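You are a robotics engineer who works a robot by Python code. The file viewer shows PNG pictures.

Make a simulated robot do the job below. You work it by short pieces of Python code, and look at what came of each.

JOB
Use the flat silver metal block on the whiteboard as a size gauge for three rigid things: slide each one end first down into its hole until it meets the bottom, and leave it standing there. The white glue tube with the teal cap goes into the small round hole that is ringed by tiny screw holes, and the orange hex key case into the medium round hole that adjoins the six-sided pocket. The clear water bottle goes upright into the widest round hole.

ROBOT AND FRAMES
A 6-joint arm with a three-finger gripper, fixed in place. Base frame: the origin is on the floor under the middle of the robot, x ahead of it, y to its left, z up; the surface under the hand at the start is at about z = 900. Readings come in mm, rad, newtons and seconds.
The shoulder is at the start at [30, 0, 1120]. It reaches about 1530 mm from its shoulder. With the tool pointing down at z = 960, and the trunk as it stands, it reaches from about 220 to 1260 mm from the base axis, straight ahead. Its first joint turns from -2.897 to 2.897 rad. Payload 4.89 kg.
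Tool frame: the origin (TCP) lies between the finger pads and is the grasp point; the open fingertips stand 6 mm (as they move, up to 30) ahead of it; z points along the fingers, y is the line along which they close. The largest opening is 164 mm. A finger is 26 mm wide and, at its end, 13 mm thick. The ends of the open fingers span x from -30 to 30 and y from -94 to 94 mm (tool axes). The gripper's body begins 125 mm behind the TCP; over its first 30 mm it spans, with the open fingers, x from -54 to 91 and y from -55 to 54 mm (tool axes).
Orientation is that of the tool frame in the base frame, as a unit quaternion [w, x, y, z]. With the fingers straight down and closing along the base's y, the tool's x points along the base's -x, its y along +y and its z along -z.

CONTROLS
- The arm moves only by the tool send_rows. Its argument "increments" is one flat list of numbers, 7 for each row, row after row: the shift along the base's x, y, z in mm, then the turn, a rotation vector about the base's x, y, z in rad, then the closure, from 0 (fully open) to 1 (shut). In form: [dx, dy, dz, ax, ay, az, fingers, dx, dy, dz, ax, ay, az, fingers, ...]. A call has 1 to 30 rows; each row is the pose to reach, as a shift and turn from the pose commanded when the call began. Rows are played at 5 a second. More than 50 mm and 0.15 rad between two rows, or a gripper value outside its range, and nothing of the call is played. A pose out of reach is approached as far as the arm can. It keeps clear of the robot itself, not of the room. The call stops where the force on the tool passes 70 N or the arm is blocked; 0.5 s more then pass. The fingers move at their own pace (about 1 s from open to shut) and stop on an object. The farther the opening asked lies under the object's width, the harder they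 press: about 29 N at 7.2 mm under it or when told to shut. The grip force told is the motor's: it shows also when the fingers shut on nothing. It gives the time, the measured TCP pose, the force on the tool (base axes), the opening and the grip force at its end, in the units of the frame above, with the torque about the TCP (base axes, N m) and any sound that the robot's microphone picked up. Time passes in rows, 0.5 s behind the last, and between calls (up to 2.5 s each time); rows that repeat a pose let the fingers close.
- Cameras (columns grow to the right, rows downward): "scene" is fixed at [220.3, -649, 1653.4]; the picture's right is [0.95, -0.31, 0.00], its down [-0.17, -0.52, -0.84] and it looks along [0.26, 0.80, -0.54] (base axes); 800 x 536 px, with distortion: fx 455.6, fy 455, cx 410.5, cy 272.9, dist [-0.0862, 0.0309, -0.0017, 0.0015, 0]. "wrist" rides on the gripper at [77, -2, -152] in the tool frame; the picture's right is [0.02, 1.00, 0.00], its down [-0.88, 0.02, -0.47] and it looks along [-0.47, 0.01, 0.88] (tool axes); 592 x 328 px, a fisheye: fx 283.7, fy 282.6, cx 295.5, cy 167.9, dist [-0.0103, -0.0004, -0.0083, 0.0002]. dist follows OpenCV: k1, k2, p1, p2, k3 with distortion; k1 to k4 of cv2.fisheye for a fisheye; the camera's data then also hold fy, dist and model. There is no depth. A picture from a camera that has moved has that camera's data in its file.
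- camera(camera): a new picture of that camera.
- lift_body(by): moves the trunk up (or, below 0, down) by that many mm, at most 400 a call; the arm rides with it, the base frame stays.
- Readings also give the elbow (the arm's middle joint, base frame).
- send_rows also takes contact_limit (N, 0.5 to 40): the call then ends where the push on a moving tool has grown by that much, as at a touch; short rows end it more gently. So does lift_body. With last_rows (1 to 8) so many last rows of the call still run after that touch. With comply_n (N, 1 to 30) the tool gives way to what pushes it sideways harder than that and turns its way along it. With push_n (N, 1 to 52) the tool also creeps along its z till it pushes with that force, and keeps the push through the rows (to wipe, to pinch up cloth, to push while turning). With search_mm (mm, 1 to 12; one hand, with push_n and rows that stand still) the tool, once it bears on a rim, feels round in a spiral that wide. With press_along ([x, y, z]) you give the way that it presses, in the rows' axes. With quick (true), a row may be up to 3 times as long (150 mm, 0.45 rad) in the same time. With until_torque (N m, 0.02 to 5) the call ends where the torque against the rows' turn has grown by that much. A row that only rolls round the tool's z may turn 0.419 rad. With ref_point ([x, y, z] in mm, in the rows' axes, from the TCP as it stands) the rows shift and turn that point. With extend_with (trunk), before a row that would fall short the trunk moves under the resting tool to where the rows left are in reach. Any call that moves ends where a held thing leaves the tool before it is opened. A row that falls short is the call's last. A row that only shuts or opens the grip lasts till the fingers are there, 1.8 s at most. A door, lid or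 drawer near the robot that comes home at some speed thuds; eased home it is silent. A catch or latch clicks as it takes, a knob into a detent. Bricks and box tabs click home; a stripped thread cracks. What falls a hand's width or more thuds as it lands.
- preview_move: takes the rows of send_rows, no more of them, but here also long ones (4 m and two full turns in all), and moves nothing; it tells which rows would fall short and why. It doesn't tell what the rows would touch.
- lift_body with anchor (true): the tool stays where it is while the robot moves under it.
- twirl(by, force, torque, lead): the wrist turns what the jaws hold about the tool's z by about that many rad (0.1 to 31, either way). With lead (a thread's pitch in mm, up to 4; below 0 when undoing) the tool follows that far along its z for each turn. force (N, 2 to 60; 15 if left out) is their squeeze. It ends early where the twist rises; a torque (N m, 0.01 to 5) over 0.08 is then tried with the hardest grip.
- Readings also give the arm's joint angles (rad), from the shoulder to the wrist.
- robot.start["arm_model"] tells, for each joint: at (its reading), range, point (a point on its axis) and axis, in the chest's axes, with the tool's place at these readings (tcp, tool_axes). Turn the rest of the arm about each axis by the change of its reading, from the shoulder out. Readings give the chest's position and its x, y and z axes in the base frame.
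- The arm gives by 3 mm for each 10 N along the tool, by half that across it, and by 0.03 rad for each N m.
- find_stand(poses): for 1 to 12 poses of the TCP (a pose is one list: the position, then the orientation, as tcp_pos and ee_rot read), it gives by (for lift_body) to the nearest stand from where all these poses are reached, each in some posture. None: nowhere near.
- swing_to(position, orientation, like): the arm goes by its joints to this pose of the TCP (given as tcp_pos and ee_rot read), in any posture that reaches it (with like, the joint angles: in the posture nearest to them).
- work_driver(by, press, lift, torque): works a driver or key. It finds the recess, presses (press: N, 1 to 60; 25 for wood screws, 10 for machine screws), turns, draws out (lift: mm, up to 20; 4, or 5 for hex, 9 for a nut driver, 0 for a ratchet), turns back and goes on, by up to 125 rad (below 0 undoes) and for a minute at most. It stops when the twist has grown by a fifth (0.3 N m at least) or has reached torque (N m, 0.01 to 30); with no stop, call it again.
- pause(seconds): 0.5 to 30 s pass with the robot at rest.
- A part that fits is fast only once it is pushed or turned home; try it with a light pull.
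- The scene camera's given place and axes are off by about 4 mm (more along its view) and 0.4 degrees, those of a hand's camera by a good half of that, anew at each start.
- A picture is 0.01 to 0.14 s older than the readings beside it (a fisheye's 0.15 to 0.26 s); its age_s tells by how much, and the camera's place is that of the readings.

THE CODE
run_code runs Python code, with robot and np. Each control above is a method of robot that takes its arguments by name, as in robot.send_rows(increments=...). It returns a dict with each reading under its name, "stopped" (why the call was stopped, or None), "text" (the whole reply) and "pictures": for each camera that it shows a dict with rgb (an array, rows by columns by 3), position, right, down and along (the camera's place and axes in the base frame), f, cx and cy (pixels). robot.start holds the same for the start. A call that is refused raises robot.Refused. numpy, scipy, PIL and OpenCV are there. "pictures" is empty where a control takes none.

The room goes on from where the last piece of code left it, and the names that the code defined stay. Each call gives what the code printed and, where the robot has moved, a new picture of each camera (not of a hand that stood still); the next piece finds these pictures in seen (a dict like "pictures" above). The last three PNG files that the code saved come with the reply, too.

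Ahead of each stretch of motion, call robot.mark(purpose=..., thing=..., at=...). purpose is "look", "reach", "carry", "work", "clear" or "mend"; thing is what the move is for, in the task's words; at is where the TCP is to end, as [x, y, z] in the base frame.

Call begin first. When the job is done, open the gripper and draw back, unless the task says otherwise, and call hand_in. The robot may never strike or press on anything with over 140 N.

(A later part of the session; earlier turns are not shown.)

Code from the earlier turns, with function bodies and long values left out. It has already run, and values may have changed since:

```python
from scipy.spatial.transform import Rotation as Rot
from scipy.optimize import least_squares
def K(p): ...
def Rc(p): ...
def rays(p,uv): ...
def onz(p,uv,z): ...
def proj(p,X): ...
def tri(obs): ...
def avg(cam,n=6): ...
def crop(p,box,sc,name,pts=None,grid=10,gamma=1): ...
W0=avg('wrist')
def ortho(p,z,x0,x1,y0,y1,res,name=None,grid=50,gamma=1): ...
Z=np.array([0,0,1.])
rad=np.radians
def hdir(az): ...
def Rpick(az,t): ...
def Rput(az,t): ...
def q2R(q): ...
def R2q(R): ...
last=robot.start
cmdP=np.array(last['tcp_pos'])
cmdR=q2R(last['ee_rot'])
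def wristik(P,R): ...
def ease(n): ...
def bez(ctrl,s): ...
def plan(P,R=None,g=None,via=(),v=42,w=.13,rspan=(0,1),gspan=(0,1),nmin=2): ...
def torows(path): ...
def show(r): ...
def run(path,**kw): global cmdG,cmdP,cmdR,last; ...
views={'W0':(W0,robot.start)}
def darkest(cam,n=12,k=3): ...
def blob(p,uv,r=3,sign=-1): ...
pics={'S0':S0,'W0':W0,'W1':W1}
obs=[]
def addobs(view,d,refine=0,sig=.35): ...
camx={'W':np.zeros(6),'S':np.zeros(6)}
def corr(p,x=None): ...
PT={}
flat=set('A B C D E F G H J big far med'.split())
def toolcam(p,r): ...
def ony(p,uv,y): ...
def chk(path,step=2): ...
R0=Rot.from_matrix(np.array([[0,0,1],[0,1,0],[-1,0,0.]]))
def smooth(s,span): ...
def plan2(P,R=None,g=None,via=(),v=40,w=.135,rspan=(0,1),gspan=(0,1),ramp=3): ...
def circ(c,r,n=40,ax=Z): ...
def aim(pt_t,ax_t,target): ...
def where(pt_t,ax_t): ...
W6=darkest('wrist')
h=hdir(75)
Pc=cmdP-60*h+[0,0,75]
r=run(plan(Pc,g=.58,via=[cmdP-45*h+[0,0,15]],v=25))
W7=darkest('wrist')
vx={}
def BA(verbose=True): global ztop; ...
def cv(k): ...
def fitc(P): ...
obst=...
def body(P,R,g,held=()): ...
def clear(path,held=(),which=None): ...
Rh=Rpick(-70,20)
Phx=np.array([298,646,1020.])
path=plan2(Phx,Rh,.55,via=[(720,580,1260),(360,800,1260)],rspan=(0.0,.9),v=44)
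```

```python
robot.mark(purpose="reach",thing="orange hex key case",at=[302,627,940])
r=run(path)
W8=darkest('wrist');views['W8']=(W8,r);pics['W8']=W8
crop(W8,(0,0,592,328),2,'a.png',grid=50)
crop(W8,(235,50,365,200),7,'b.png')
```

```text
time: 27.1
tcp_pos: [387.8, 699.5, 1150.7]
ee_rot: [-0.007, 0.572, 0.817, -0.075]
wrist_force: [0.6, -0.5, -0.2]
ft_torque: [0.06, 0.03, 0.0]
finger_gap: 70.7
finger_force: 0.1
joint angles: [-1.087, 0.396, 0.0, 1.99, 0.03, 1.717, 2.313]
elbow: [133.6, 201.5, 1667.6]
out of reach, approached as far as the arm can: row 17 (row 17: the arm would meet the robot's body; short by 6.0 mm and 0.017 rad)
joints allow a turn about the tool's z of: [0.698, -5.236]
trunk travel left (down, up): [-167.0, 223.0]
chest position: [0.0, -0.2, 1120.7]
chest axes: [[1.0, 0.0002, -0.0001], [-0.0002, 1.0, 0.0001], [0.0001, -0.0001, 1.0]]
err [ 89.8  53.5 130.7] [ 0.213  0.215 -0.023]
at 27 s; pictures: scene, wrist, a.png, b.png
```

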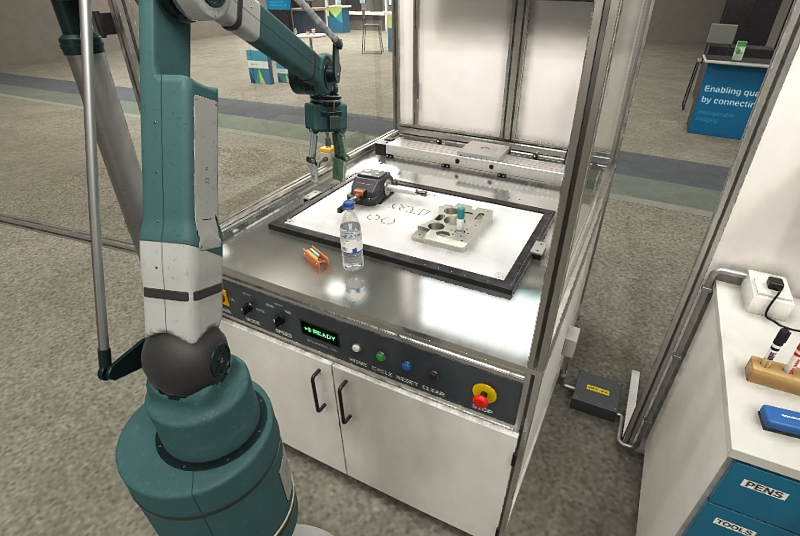

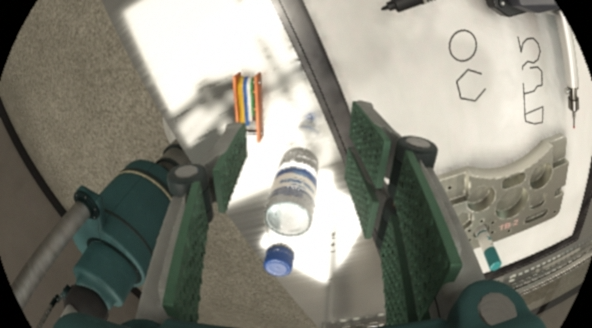

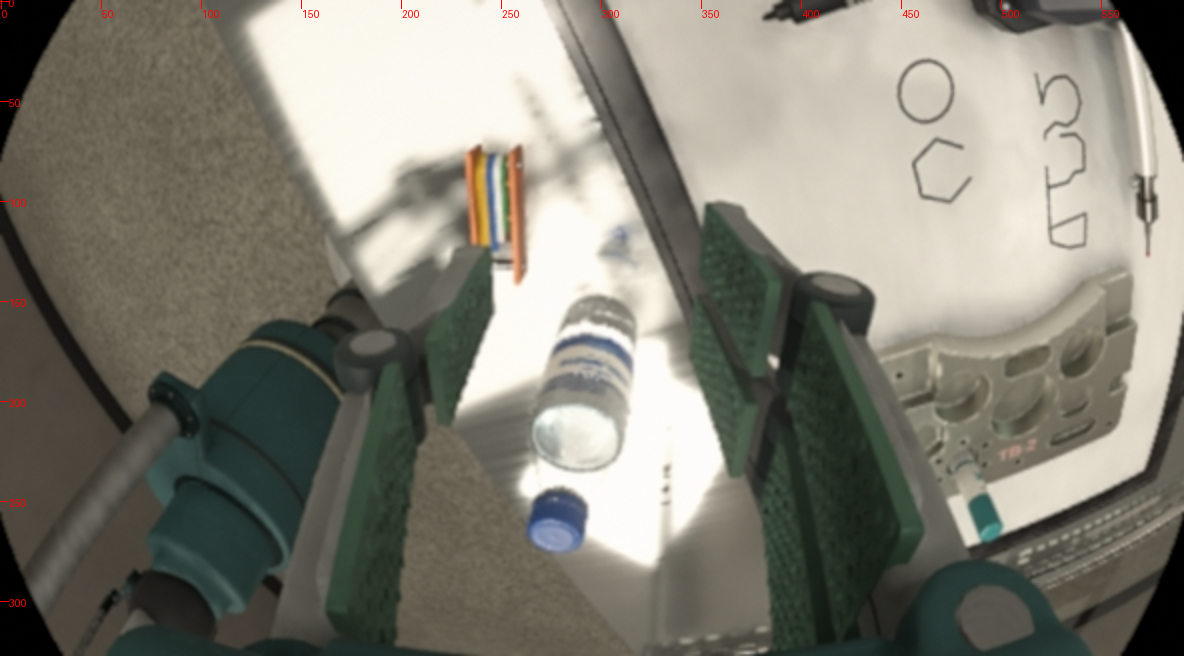

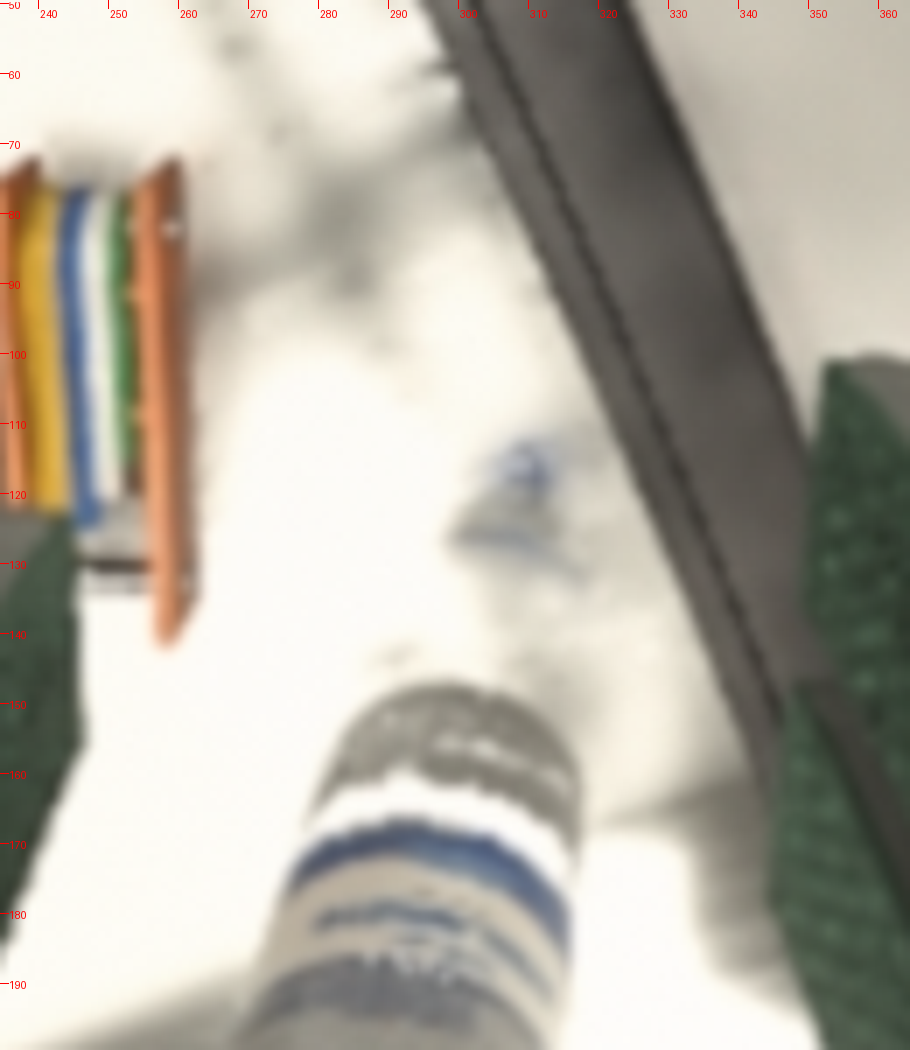

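```python
cmdP=np.array(last['tcp_pos']);cmdR=q2R(last['ee_rot']);cmdG=.56
def run(path,**kw):
    global cmdP,cmdR,cmdG,last
    pv=robot.preview_move(increments=torows(path))['text']
    if not pv.startswith('every row'): raise RuntimeError(pv)
    r=robot.send_rows(increments=torows(path),**kw); last=r
    if r['stopped'] or 'out of reach' in r['text']: cmdP=np.array(r['tcp_pos']);cmdR=q2R(r['ee_rot']);cmdG=path[-1][2]
    else: cmdP,cmdR,cmdG=path[-1]
    print('\n'.join(l for l in r['text'].split('\n') if not l.startswith(('chest','trunk','elbow','joints allow')))); print('err',np.array(r['tcp_pos'])-cmdP,(q2R(r['ee_rot'])*cmdR.inv()).as_rotvec())
    return r
for t in(20,15,12,10,9,8,6):
    R=Rpick(-70,t);pp=[(np.array([298,640,1020.]),R,.56),(np.array([303,627,936.]),R,.56)]
    print(t,wristik(pp[1][0],R)[2],robot.preview_move(increments=torows(pp))['text'])
crop(W8,(215,60,285,150),11,'a.png');crop(W8,(430,120,580,280),6,'b.png')
```

```text
20 [-0.222  1.843  2.444] would fall short: row 1, 2 (row 1: the arm would meet the robot's body; short by 169.0 mm and 0.297 rad; another posture of the arm reaches the last pose; with extend_with the robot looks for a place from which the rows are in reach)
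15 [-0.169  1.772  2.436] would fall short: row 1, 2 (row 1: the arm would meet the robot's body; short by 169.0 mm and 0.227 rad; another posture of the arm reaches the last pose; with extend_with the robot looks for a place from which the rows are in reach)
12 [-0.136  1.73   2.429] would fall short: row 1, 2 (row 1: the arm would meet the robot's body; short by 169.0 mm and 0.192 rad; the last pose is in reach with the trunk moved by 50.0 mm; with extend_with the robot looks for a place from which the rows are in reach)
10 [-0.115  1.703  2.424] would fall short: row 1, 2 (row 1: the arm would meet the robot's body; short by 169.0 mm and 0.157 rad; the last pose is in reach with the trunk moved by 50.0 mm; with extend_with the robot looks for a place from which the rows are in reach)
9 [-0.103  1.689  2.42 ] would fall short: row 1, 2 (row 1: the arm would meet the robot's body; short by 169.0 mm and 0.157 rad; the last pose is in reach with the trunk moved by 50.0 mm; with extend_with the robot looks for a place from which the rows are in reach)
8 [-0.092  1.676  2.417] would fall short: row 1, 2 (row 1: the arm would meet the robot's body; short by 169.0 mm and 0.14 rad; the last pose is in reach with the trunk moved by 50.0 mm; with extend_with the robot looks for a place from which the rows are in reach)
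6 [-0.07   1.649  2.409] would fall short: row 1, 2 (row 1: the arm would meet the robot's body; short by 169.0 mm and 0.14 rad; the last pose is in reach with the trunk moved by 50.0 mm; with extend_with the robot looks for a place from which the rows are in reach)
at 27 s; pictures: scene, wrist, a.png, b.png
```

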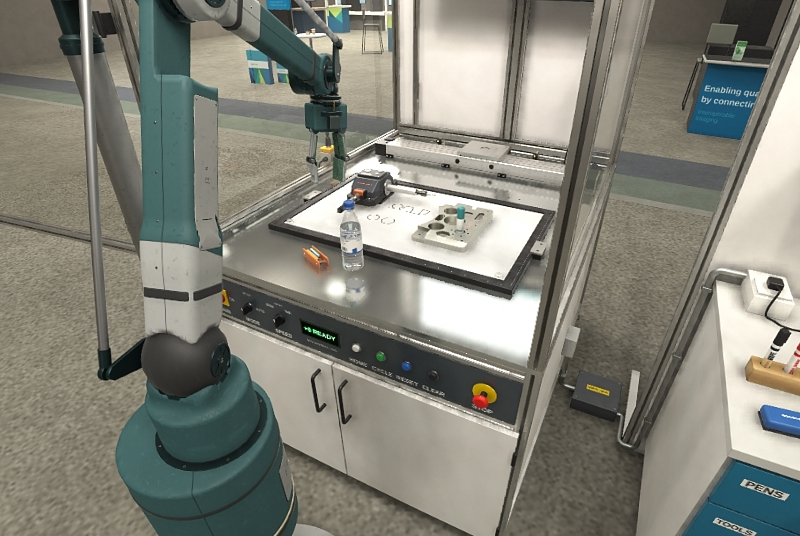

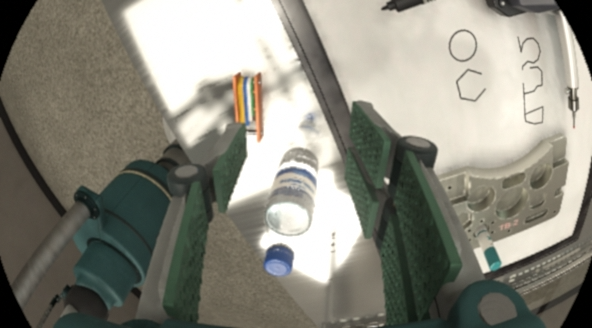

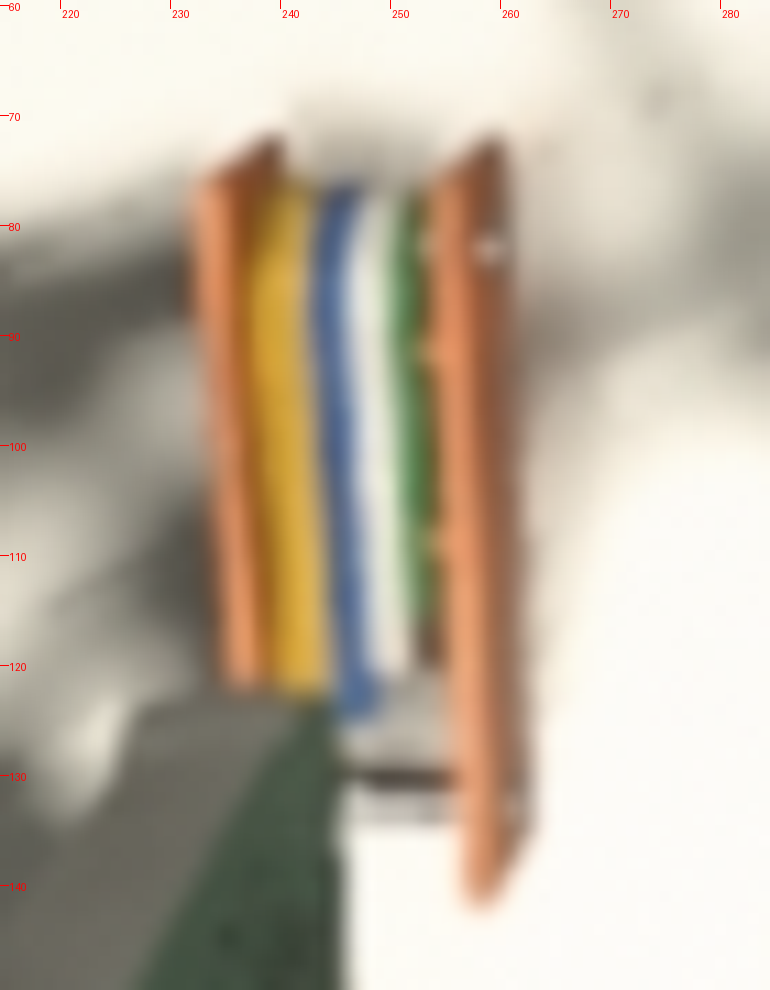

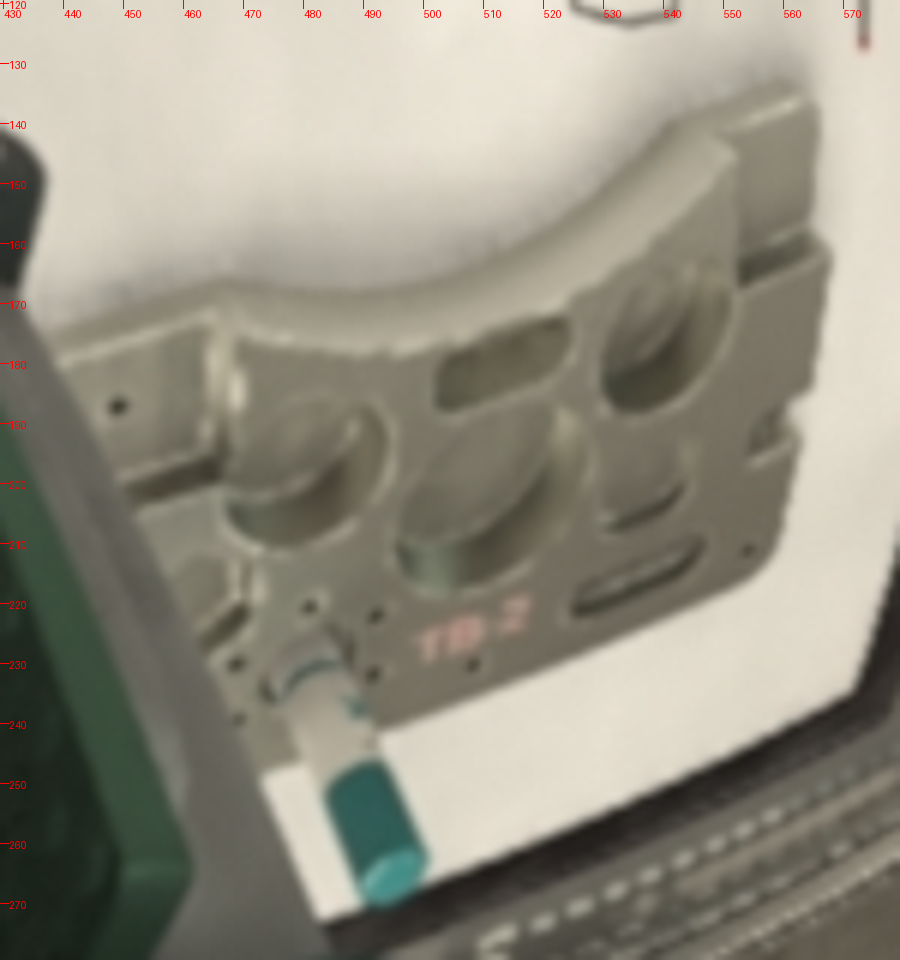

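```python
for t in(20,15,13,12,11,10,9,8,6):
    R=Rpick(-70,t);pp=[(cmdP+[-15,-8,-10],Rpick(-70,3),.56),(np.array([298,640,1020.]),Rpick(-70,5),.56),(np.array([302,630,990.]),R,.56),(np.array([303,627,936.]),R,.56)]
    print(t,robot.preview_move(increments=torows(pp))['text'][:200])
for t in(12,10,8,6):
    path=plan2(np.array([298,640,1020.]),Rpick(-70,t),.56);print(t,robot.preview_move(increments=torows(path))['text'][:200])
```

```text
20 would fall short: row 1, 2, 3, 4 (row 1: the arm would meet the robot's body; short by 20.0 mm and 0.14 rad; another posture of the arm reaches the last pose; with extend_with the robot looks for a pl
15 would fall short: row 1, 2, 3, 4 (row 1: the arm would meet the robot's body; short by 20.0 mm and 0.14 rad; another posture of the arm reaches the last pose; with extend_with the robot looks for a pl
13 would fall short: row 1, 2, 3, 4 (row 1: the arm would meet the robot's body; short by 20.0 mm and 0.14 rad; the last pose is in reach with the trunk moved by 50.0 mm; with extend_with the robot looks
12 would fall short: row 1, 2, 3, 4 (row 1: the arm would meet the robot's body; short by 20.0 mm and 0.14 rad; the last pose is in reach with the trunk moved by 50.0 mm; with extend_with the robot looks
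11 would fall short: row 1, 2, 3, 4 (row 1: the arm would meet the robot's body; short by 20.0 mm and 0.14 rad; the last pose is in reach with the trunk moved by 50.0 mm; with extend_with the robot looks
10 would fall short: row 1, 2, 3, 4 (row 1: the arm would meet the robot's body; short by 20.0 mm and 0.14 rad; the last pose is in reach with the trunk moved by 50.0 mm; with extend_with the robot looks
9 would fall short: row 1, 2, 3, 4 (row 1: the arm would meet the robot's body; short by 20.0 mm and 0.14 rad; the last pose is in reach with the trunk moved by 50.0 mm; with extend_with the robot looks
8 would fall short: row 1, 2, 3, 4 (row 1: the arm would meet the robot's body; short by 20.0 mm and 0.14 rad; the last pose is in reach with the trunk moved by 50.0 mm; with extend_with the robot looks
6 would fall short: row 1, 2, 3, 4 (row 1: the arm would meet the robot's body; short by 20.0 mm and 0.14 rad; the last pose is in reach with the trunk moved by 50.0 mm; with extend_with the robot looks
12 would fall short: row 1, 2, 3, 4, 5, 6, 7, 8 (row 1: the arm would meet the robot's body; short by 7.0 mm and 0.0 rad; the last pose is in reach with the trunk moved by 100.0 mm; with extend_with the 
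10 would fall short: row 1, 2, 3, 4, 5, 6, 7, 8 (row 1: the arm would meet the robot's body; short by 7.0 mm and 0.0 rad; the last pose is in reach with the trunk moved by 100.0 mm; with extend_with the 
8 would fall short: row 1, 2, 3, 4, 5, 6, 7, 8 (row 1: the arm would meet the robot's body; short by 7.0 mm and 0.0 rad; the last pose is in reach with the trunk moved by 100.0 mm; with extend_with the 
6 would fall short: row 1, 2, 3, 4, 5, 6, 7, 8 (row 1: the arm would meet the robot's body; short by 7.0 mm and 0.0 rad; the last pose is in reach with the trunk moved by -150.0 mm; with extend_with the
at 27 s; pictures: scene, wrist
```

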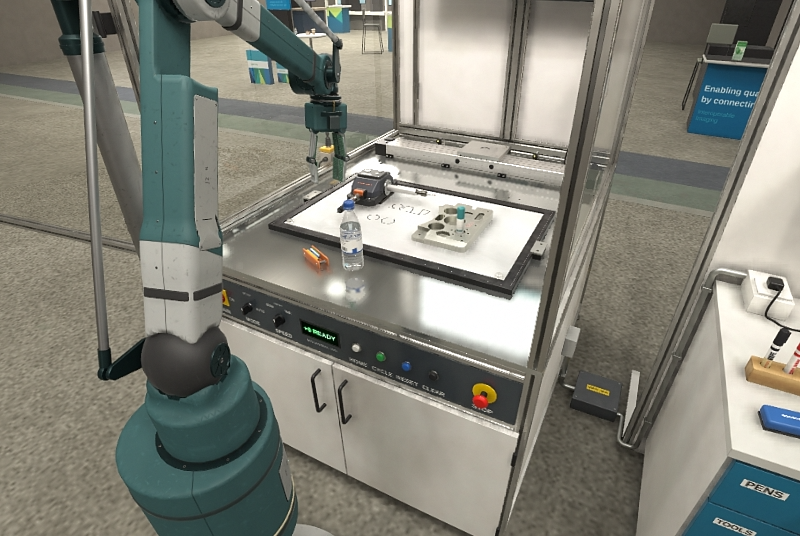

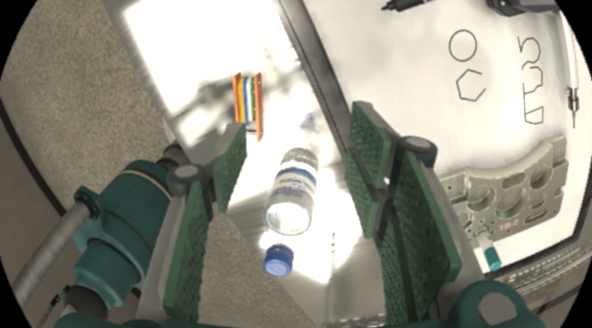

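```python
w0,az0,e0=wristik(cmdP,cmdR);print(w0,az0,e0)
def fk(w,e):
    az=np.arctan2(w[1],w[0]-30);R=Rot.from_euler('z',az)*Rot.from_euler('XYX',e)*R0;return w+297*R.apply([0,0,1]),R
def pv(path): return robot.preview_move(increments=torows(path))['text']
for de in[(0,0,0),(.05,0,0),(-.05,0,0),(0,-.02,0),(0,-.05,0),(0,-.15,0),(0,.05,0),(0,0,.1),(0,0,-.1),(0,-.1,-.05),(.05,-.05,-.05)]:
    print(de,pv([fk(w0,e0+de)+(.56,)])[:130])
for dw in[(0,0,-20),(0,0,20),(-20,0,0),(10,20,0)]:
    print(dw,pv([fk(w0+dw,e0)+(.56,)])[:130])
```

```text
[ 416.67   733.507 1444.331] 1.0856639158403834 [0.033 1.718 2.31 ]
(0, 0, 0) every row is in reach
(0.05, 0, 0) every row is in reach
(-0.05, 0, 0) every row is in reach
(0, -0.02, 0) every row is in reach
(0, -0.05, 0) every row is in reach
(0, -0.15, 0) every row is in reach
(0, 0.05, 0) every row is in reach
(0, 0, 0.1) every row is in reach
(0, 0, -0.1) every row is in reach
(0, -0.1, -0.05) every row is in reach
(0.05, -0.05, -0.05) every row is in reach
(0, 0, -20) every row is in reach
(0, 0, 20) would fall short: row 1 (row 1: the arm would meet the robot's body; short by 14.0 mm and 0.0 rad; the last pose is in reach with 
(-20, 0, 0) would fall short: row 1 (row 1: the arm would meet the robot's body; short by 19.0 mm and 0.017 rad; the last pose is in reach wit
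(10, 20, 0) every row is in reach
at 27 s; pictures: scene, wrist
```

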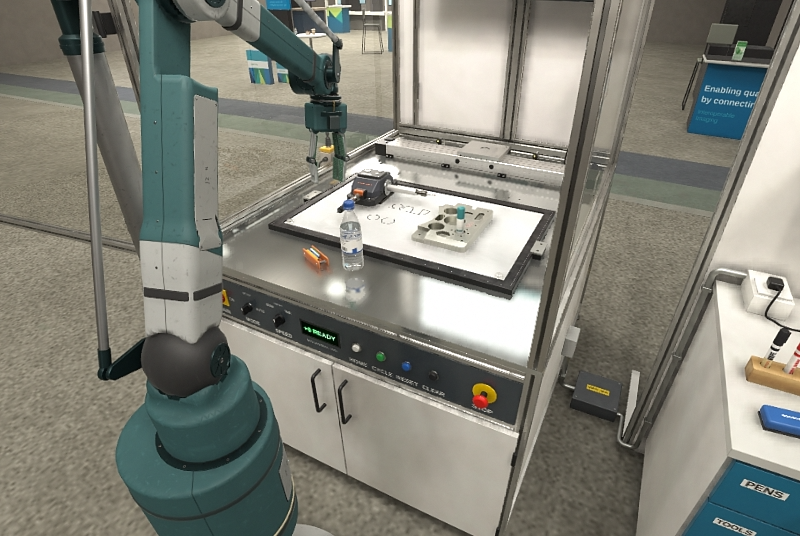

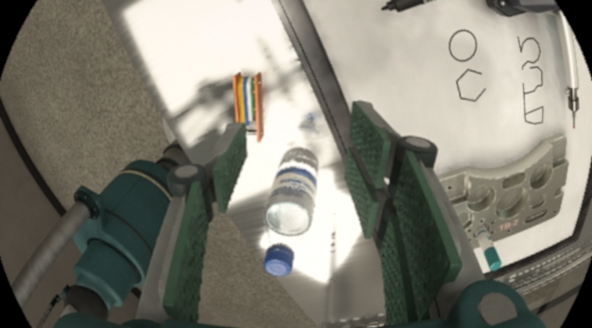

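```python
addobs('W8',dict(B=(468.8,230),C=(481,220.5),D=(492.2,221.8),E=(491.7,231.7),H=(508.2,230),I=(449.2,187),J=(554,211)),3)
addobs('W8',dict(cap=(278,266),c3=(255,77),c4=(233.7,77),ruby=(573.4,127)),sig=.8)
BA()
for t in(20,15,12):
    R=Rpick(-69.5,t);path=plan2(np.array([298,642,1010.]),R,.56,via=[(345,685,1070)])
    print(t,len(path),pv(path+[(np.array([303,627,936.]),R,.56)])[:250])
clear(path)
```

```text
W [-0.492  2.09  -0.273] [-0.292  0.036  0.235] sd [0.877 0.92  1.193] [0.116 0.112 0.135]
S [-0.323  1.798  4.137] [-0.205 -0.174 -0.143] ztop 942.2952956535321 1.0987729969015116 cost 18.880524288165617
W0 [-0.1 -0.1  0.1] [ 0.06 -0.05 -0.01]
W1 [ 0.1 -0.3  0.4] [ 0.08 -0.05 -0.05]
W5 [ 0.3 -0.6  0.3] [ 0.08  0.02 -0.02]
W6 [-0.4  0.3 -0.2] [-0.04 -0.04  0.03]
W7 [0.1 0.3 0. ] [-0.09  0.03  0.  ]
W8 [-0.   0.5 -0.6] [-0.16  0.1   0.1 ]
{'A': [779.0, 545.3, 942.3], 'B': [758.6, 565.5, 942.4], 'C': [766.4, 594.3, 942.3], 'D': [794.7, 601.6, 942.3], 'E': [815.4, 581.2, 942.3], 'F': [807.2, 553.3, 942.2], 'G': [768.4, 514.9, 942.4], 'H': [855.1, 599.7, 942.1], 'I': [662.3, 621.0, 927.8], 'J': [945.6, 688.1, 942.3], 'big': [800.6, 654.8, 942.3], 'c3': [310.7, 660.6, 927.1], 'c4': [281.4, 650.1, 927.0], 'cap': [420.1, 541.7, 1113.7], 'far': [820.4, 728.8, 942.3], 'gcap': [548.4, 195.0, 910.3], 'k1': [1051.0, 1219.7, 940.7], 'k2': [1169.7, 1110.5, 938.7], 'pin': [328.7, 570.3, 914.8], 'ruby': [798.4, 840.4, 961.0], 's1': [309.6, 563.1, 916.2], 's2': [281.1, 639.2, 914.0]}
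20 8 would fall short: row 1, 2, 3, 4, 5, 6, 7, 8, 9 (row 1: the arm would meet the robot's body; short by 7.0 mm and 0.017 rad; another posture of the arm reaches the last pose; with extend_with the robot looks for a place from which the rows are in reac
15 8 would fall short: row 1, 2, 3, 4, 5, 6, 7, 8, 9 (row 1: the arm would meet the robot's body; short by 7.0 mm and 0.017 rad; another posture of the arm reaches the last pose; with extend_with the robot looks for a place from which the rows are in reac
12 8 would fall short: row 1, 2, 3, 4, 5, 6, 7, 8, 9 (row 1: the arm would meet the robot's body; short by 7.0 mm and 0.0 rad; the last pose is in reach with the trunk moved by 50.0 mm; with extend_with the robot looks for a place from which the rows are 
bottle [116, 114, 105, 89, 78, 73, 71, 70]
glue [362, 364, 369, 378, 391, 402, 409, 413]
at 27 s; pictures: scene, wrist
```

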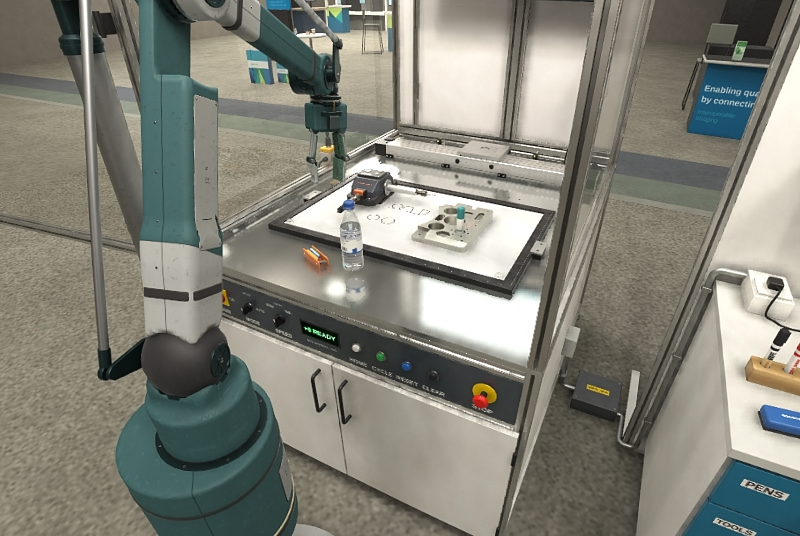

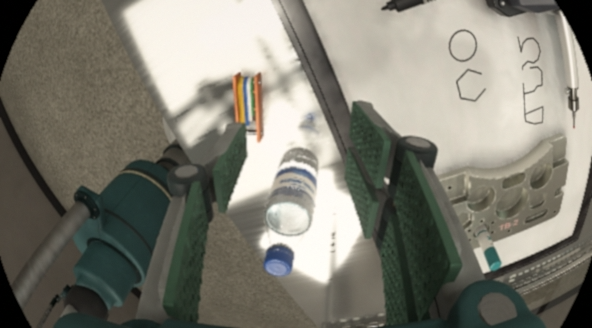

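```python
r0=np.hypot(w0[0]-30,w0[1]);print(r0)
def wp(az,r,z): return np.array([30+r*np.cos(az),r*np.sin(az),z])
for dr,dz in[(0,0),(0,-5),(0,-10),(0,-20),(0,-40),(0,-80),(0,-130),(-20,0),(-60,0),(20,0),(50,0),(-20,-20),(-50,-50),(-60,-120),(0,10)]:
    path=[fk(wp(az0+rad(da),r0+dr,w0[2]+dz),e0)+(.56,) for da in(0,.5,1,2,4,7,11)]
    print(dr,dz,pv(path)[:120],'|',pv([fk(wp(az0+rad(da),r0+dr,w0[2]+dz),e0)+(.56,) for da in(0,-3)])[:30])
```

```text
829.1840603371002
0 0 would fall short: row 2, 3, 4, 5, 6, 7 (row 2: the arm would meet the robot's body; short by 7.0 mm and 0.0 rad; the las | every row is in reach
0 -5 would fall short: row 2, 3, 4, 5, 6, 7 (row 2: the arm would meet the robot's body; short by 7.0 mm and 0.0 rad; the las | every row is in reach
0 -10 would fall short: row 2, 3, 4, 5, 6, 7 (row 2: the arm would meet the robot's body; short by 6.0 mm and 0.0 rad; the las | every row is in reach
0 -20 would fall short: row 2, 3, 4, 5, 6, 7 (row 2: the arm would meet the robot's body; short by 5.0 mm and 0.0 rad; the las | every row is in reach
0 -40 would fall short: row 3, 4, 5, 6, 7 (row 3: the arm would meet the robot's body; short by 8.0 mm and 0.017 rad; the last | every row is in reach
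0 -80 would fall short: row 4, 5, 6, 7 (row 4: the arm would meet the robot's body; short by 5.0 mm and 0.0 rad; the last pose | every row is in reach
0 -130 would fall short: row 7 (row 7: the arm would meet the robot's body; short by 7.0 mm and 0.017 rad; the last pose is in  | every row is in reach
-20 0 would fall short: row 1, 2, 3, 4, 5, 6, 7 (row 1: the arm would meet the robot's body; short by 18.0 mm and 0.0 rad; the | would fall short: row 1 (row 1
-60 0 would fall short: row 1, 2, 3, 4, 5, 6, 7 (row 1: the arm would meet the robot's body; short by 58.0 mm and 0.0 rad; no  | would fall short: row 1 (row 1
20 0 would fall short: row 3, 4, 5, 6, 7 (row 3: the arm would meet the robot's body; short by 8.0 mm and 0.017 rad; the last | every row is in reach
50 0 would fall short: row 6, 7 (row 6: the arm would meet the robot's body; short by 40.0 mm and 0.052 rad; the last pose is | every row is in reach
-20 -20 would fall short: row 1, 2, 3, 4, 5, 6, 7 (row 1: the arm would meet the robot's body; short by 21.0 mm and 0.0 rad; the | would fall short: row 1 (row 1
-50 -50 would fall short: row 1, 2, 3, 4, 5, 6, 7 (row 1: the arm would meet the robot's body; short by 65.0 mm and 0.0 rad; the | would fall short: row 1 (row 1
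-60 -120 would fall short: row 2, 3, 4, 5, 6, 7 (row 2: the arm would meet the robot's body; short by 4.0 mm and 0.0 rad; the las | every row is in reach
0 10 would fall short: row 1, 2, 3, 4, 5, 6, 7 (row 1: the arm would meet the robot's body; short by 5.0 mm and 0.0 rad; the  | would fall short: row 1 (row 1
at 27 s; pictures: scene, wrist
```

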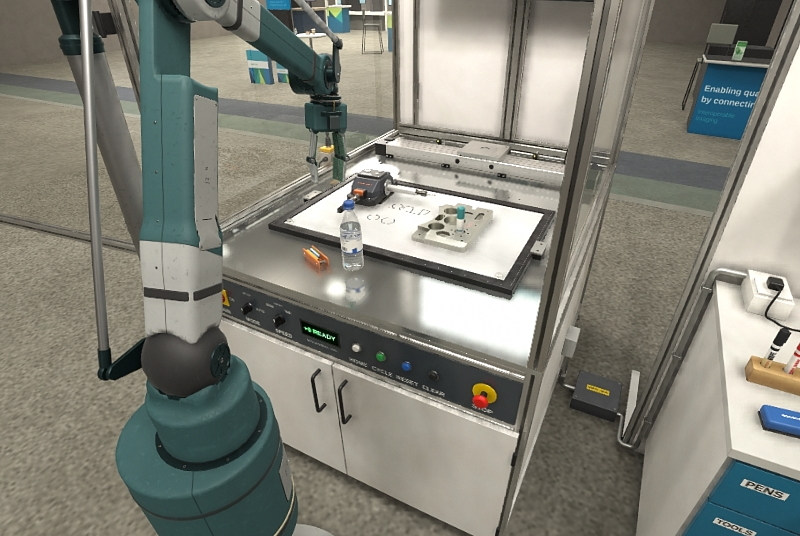

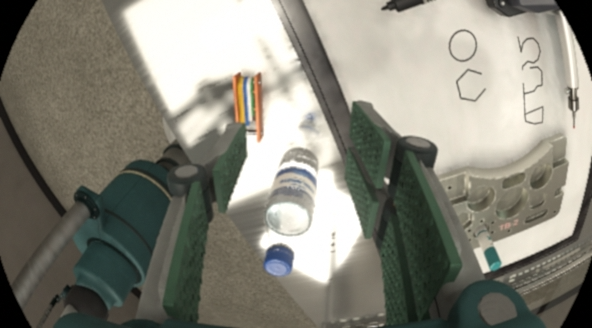

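```python
def q2of(w):
    r=np.hypot(w[0]-30,w[1])-100;z=w[2]-1120.6;L=np.hypot(r,z);return np.pi/2-np.arctan2(z,r)-np.arccos((592.8**2+L*L-547**2)/2/L/592.8)
print(q2of(w0),[round(q2of(wp(az0,r0+dr,w0[2]+dz)),3) for dr,dz in[(0,-40),(0,-80),(0,-130),(50,0),(-60,-120)]])
c8=cv('W8');c0=cv('W0')
for c,L in((c8,[(233.7,76),(255,76),(258.2,142),(236.5,120),(232,84),(257,84),(234.7,118),(259.3,118)]),(c0,[(257.5,132),(265.7,148.7),(328.5,129.3),(322.8,110.8)])): print(onz(c,L,928).round(1))
print(onz(c8,[(239.5,71.5),(259.5,71.5),(261.5,136)],901).round(1))
for t in(20,22):
    R=Rpick(-69.5,t);Pg=np.array([301,630,940.]);Pp=Pg-50*R.apply([0,0,1])
    path=plan2(Pp,R,.58,via=[(380,700,1030)])
    print(t,len(path),pv(path+[(Pg,R,.56)])[:250]);print([(round(np.degrees(wristik(P,R)[1]),1),round(float(q2of(wristik(P,R)[0])),3)) for P,R,g in path+[(Pg,R,.56)]])
clear(path)
```

```text
0.39773997463545385 [np.float64(0.427), np.float64(0.461), np.float64(0.508), np.float64(0.475), np.float64(0.416)]
[[281.9 651.5 928. ]
 [310.7 662.1 928. ]
 [345.8 565.6 928. ]
 [304.3 587.7 928. ]
 [282.8 639.2 928. ]
 [316.9 652.1 928. ]
 [300.8 589.8 928. ]
 [335.6 604.2 928. ]]
[[316.1 552.2 928. ]
 [344.6 564.3 928. ]
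 [309.7 662.1 928. ]
 [279.9 651.6 928. ]]
[[281.8 651.3 901. ]
 [310.4 661.9 901. ]
 [345.7 562.1 901. ]]
20 9 would fall short: row 1, 2, 3, 4, 5, 6, 7, 8, 9, 10 (row 1: the arm would meet the robot's body; short by 6.0 mm and 0.0 rad; another posture of the arm reaches the last pose; with extend_with the robot looks for a place from which the rows are in re
[(np.float64(62.4), 0.404), (np.float64(62.9), 0.418), (np.float64(63.8), 0.44), (np.float64(65.3), 0.465), (np.float64(67.2), 0.482), (np.float64(69.4), 0.491), (np.float64(71.1), 0.493), (np.float64(72.3), 0.492), (np.float64(72.8), 0.491), (np.float64(72.0), 0.535)]
22 9 would fall short: row 1, 2, 3, 4, 5, 6, 7, 8, 9, 10 (row 1: the arm would meet the robot's body; short by 6.0 mm and 0.0 rad; another posture of the arm reaches the last pose; with extend_with the robot looks for a place from which the rows are in re
[(np.float64(62.4), 0.404), (np.float64(62.9), 0.42), (np.float64(63.9), 0.443), (np.float64(65.5), 0.47), (np.float64(67.5), 0.491), (np.float64(69.8), 0.503), (np.float64(71.6), 0.507), (np.float64(72.8), 0.508), (np.float64(73.3), 0.508), (np.float64(72.5), 0.549)]
bottle [116, 112, 105, 97, 88, 80, 76, 76, 76]
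glue [359, 356, 354, 358, 369, 386, 402, 413, 418]
at 27 s; pictures: scene, wrist
```

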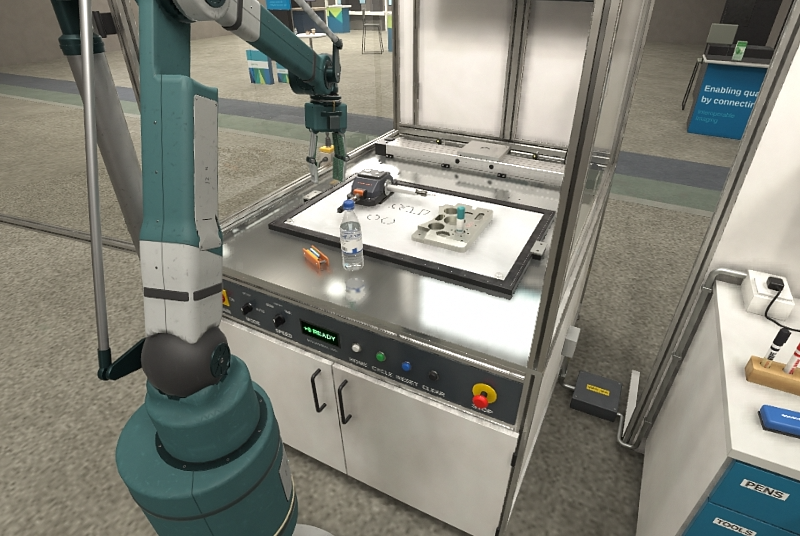

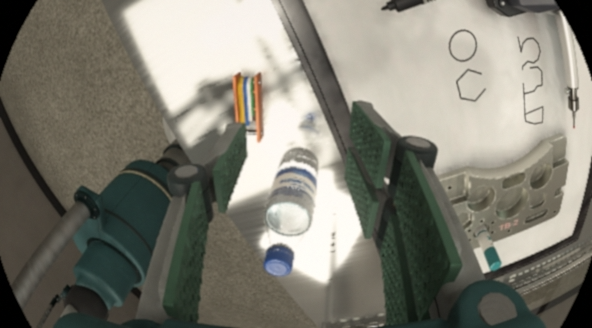

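```python
def plan3(P,R,g=None,wvia=(),v=40,w=.135,rspan=(0,1),gspan=(0,1),ramp=3):
    g=cmdG if g is None else g
    wa,a0,e0=wristik(cmdP,cmdR);wb,a1,e1=wristik(P,R);ctrl=[wa]+list(wvia)+[wb]
    def pose(s):
        sr=smooth(s,rspan);Wc=bez(ctrl,s);Rs=Rot.from_euler('z',np.arctan2(Wc[:,1],Wc[:,0]-30)[:,None])*Rot.from_euler('XYX',e0+np.outer(sr,e1-e0))*R0
        return Wc+297*Rs.apply([0,0,1.]),Rs,cmdG+(g-cmdG)*smooth(s,gspan)
    s=np.linspace(0,1,400);Ps,Rs,_=pose(s)
    c=np.r_[0,np.cumsum(((np.linalg.norm(np.diff(Ps,axis=0),axis=1)/v)**4+((Rs[1:]*Rs[:-1].inv()).magnitude()/w)**4)**.25)]
    for n in range(2,100):
        i=np.arange(n);sp=np.minimum(1,np.minimum(i+.7,n-i-.3)/(ramp+.7))
        if sp.sum()>=c[-1]: break
    Ps,Rs,G=pose(np.interp(np.cumsum(sp)/sp.sum()*c[-1],c,s))
    return [(Ps[i],Rs[i],float(G[i])) for i in range(n)]
th=20;haz=-69.8;Rh=Rpick(haz,th);hfar=np.array([296.3,656.8,914.])
Pg=hfar+38*hdir(haz)-28.5*Rh.apply([0,0,1]);print(Pg)
Pp=Pg+[0,0,36]-22*hdir(haz)
path=plan3(Pp,Rh,.58,wvia=[wp(rad(61.5),850,1340),wp(rad(69),835,1290)])
print(pv(path+[(Pg,Rh,.58)]));chk(path,1);clear(path)
print([(round(float(np.degrees(wristik(P,R)[1])),1),round(float(q2of(wristik(P,R)[0])),3)) for P,R,g in path])
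```

```text
[306.056 630.285 940.781]
every row is in reach
9
[ 390.  699. 1144.] [ 418.  734. 1437.] [0.03 1.72 2.31] 0.56 wall 759
[ 394.  698. 1126.] [ 419.  737. 1419.] [0.01 1.73 2.32] 0.56 wall 760
[ 396.  696. 1097.] [ 415.  743. 1390.] [-0.02  1.74  2.34] 0.56 wall 767
[ 386.  693. 1060.] [ 396.  752. 1351.] [-0.06  1.76  2.36] 0.57 wall 787
[ 365.  688. 1027.] [ 363.  759. 1316.] [-0.1   1.79  2.39] 0.57 wall 815
[ 337.  679. 1002.] [ 321.  760. 1287.] [-0.15  1.81  2.42] 0.57 wall 846
[315. 667. 987.] [ 290.  756. 1269.] [-0.19  1.83  2.44] 0.58 wall 865
[303. 656. 980.] [ 271.  750. 1260.] [-0.21  1.84  2.45] 0.58 wall 874
[298. 651. 977.] [ 263.  746. 1256.] [-0.22  1.85  2.46] 0.58 wall 877
[298. 651. 977.] [ 263.  746. 1256.] [-0.22  1.85  2.46] 0.58 wall 877
bottle [114, 107, 97, 90, 92, 86, 82, 78, 76]
glue [357, 347, 339, 341, 359, 383, 401, 411, 414]
[(62.2, 0.405), (62.2, 0.422), (62.6, 0.45), (64.0, 0.483), (66.3, 0.506), (69.0, 0.517), (71.0, 0.517), (72.2, 0.514), (72.6, 0.511)]
at 27 s; pictures: scene, wrist
```

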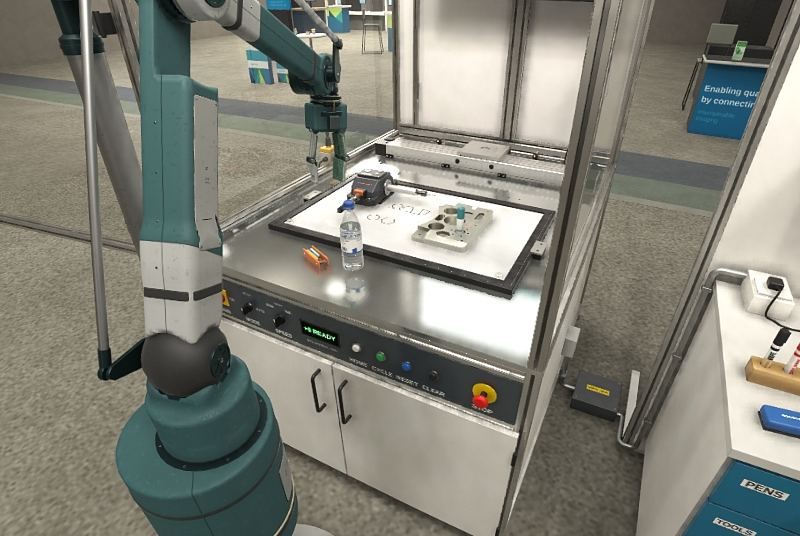

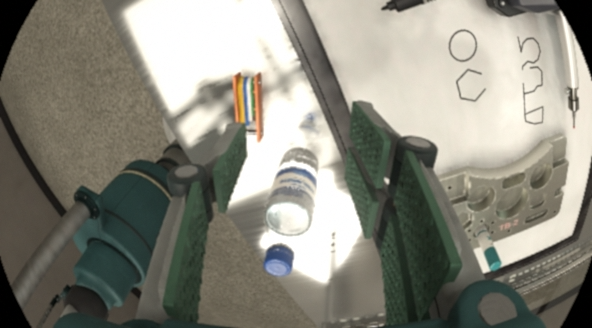

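```python
robot.mark(purpose="reach",thing="orange hex key case",at=list(map(float,Pg)))
r=run(path)
W9=darkest('wrist');views['W9']=(W9,r)
def boxpts(top,ax,up,L,Wd,H,n=8):
    ax=np.array(ax);up=np.array(up);lat=np.cross(up,ax);t=np.linspace(0,1,n)[:,None];o=[]
    for s in(-1,1):
        for u in(-1,1): o.append(top+s*lat*Wd/2+u*up*H/2+t*L*ax)
        for e in(0,1): o.append(top+s*lat*Wd/2+(t-.5)*up*H+e*L*ax)
    return np.concatenate(o)
crop(W9,(235,70,365,220),7,'a.png',pts=proj(corr(W9),boxpts(hfar,hdir(haz),Z,103,35,28)))
```

```text
time: 29.4
tcp_pos: [296.1, 649.1, 976.0]
ee_rot: [0.145, 0.561, 0.809, -0.097]
wrist_force: [-0.2, 0.0, -0.2]
ft_torque: [0.0, 0.01, -0.01]
finger_gap: 70.7
finger_force: 0.1
joint angles: [-1.272, 0.506, 0.0, 2.346, -0.225, 1.841, 2.454]
err [-2.359 -1.832 -0.781] [ 0.    -0.006  0.007]
at 29 s; pictures: scene, wrist, a.png
```

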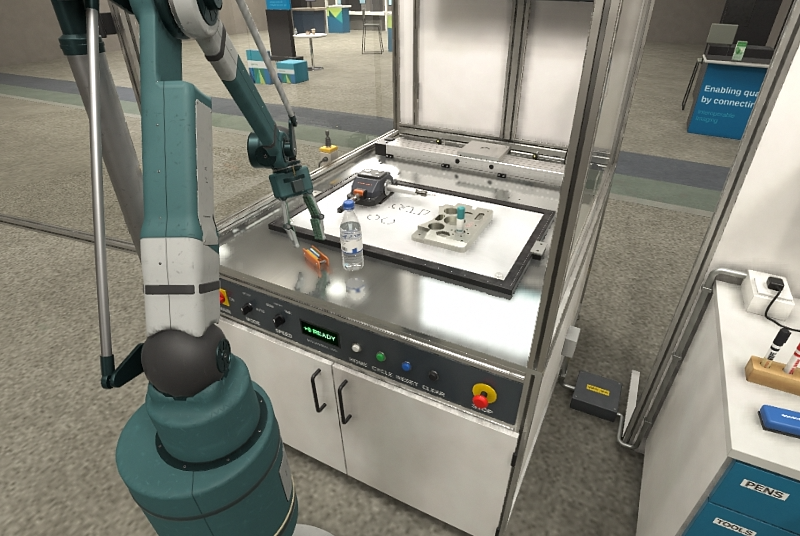

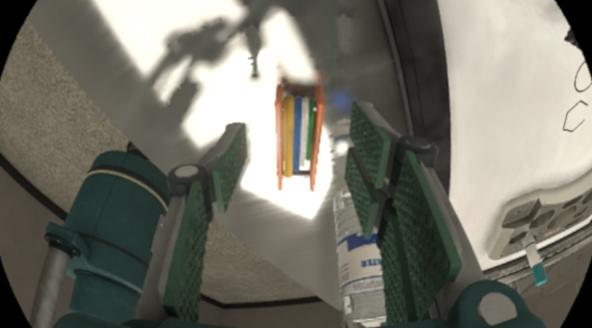

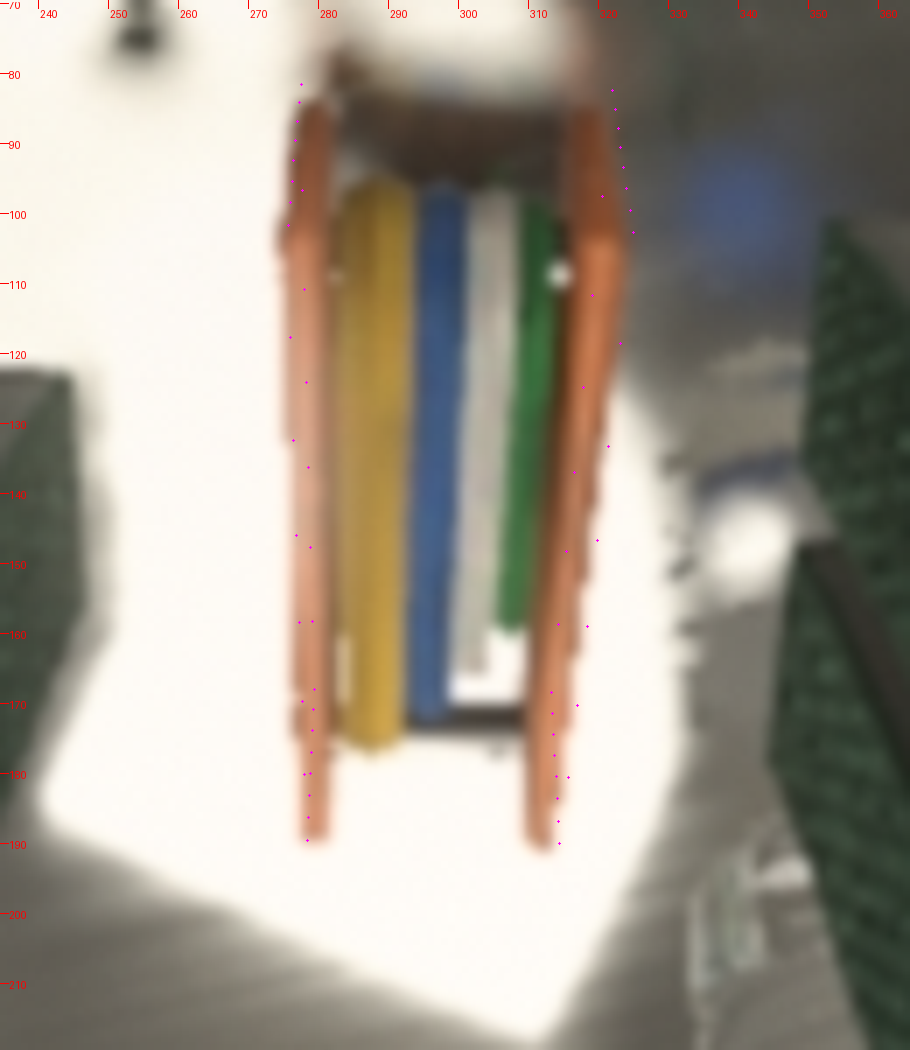

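```python
def fix(P,R):
    "command that should give this measured pose"
    return np.array(P)+cmdP-np.array(last['tcp_pos']), R*q2R(last['ee_rot']).inv()*cmdR
hfar=hfar-.5*Rh.apply([0,1,0]);Pg=hfar+38*hdir(haz)-28.8*Rh.apply([0,0,1])
P,R=fix(Pg,Rh);r=run(plan(P,R,.68,v=12))
print(np.array(r['tcp_pos'])-Pg,Rh.inv().apply(np.array(r['tcp_pos'])-Pg))
if abs(Rh.inv().apply(np.array(r['tcp_pos'])-Pg)[1])<3.5 and abs(r['wrist_force'][2])<3:
    r=run([(cmdP,cmdR,1.)])
W10=darkest('wrist');views['W10']=(W10,r)
crop(W10,(235,70,365,220),7,'a.png',pts=proj(corr(W10),boxpts(hfar,hdir(haz),Z,103,35,28)))
```

```text
time: 31.2
tcp_pos: [307.5, 632.0, 942.7]
ee_rot: [0.142, 0.563, 0.807, -0.102]
wrist_force: [0.8, -0.4, -0.4]
ft_torque: [0.0, 0.03, -0.02]
finger_gap: 53.4
finger_force: 0.0
joint angles: [-1.25, 0.536, 0.0, 2.414, -0.22, 1.847, 2.438]
err [-0.41  -0.041  0.856] [-0.004 -0.002  0.006]
[1.949 1.791 1.637] [ 0.387  2.448 -1.883]
time: 32.4
tcp_pos: [307.5, 632.1, 942.6]
ee_rot: [0.142, 0.563, 0.807, -0.102]
wrist_force: [0.3, 0.7, 0.7]
mean force: [0.2, -0.15, -0.11]
ft_torque: [0.02, 0.01, 0.0]
finger_gap: 36.0
finger_force: 28.8
joint angles: [-1.25, 0.536, 0.0, 2.414, -0.222, 1.847, 2.436]
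err [-0.41   0.059  0.756] [-0.004 -0.002  0.006]
at 32 s; pictures: scene, wrist, a.png
```

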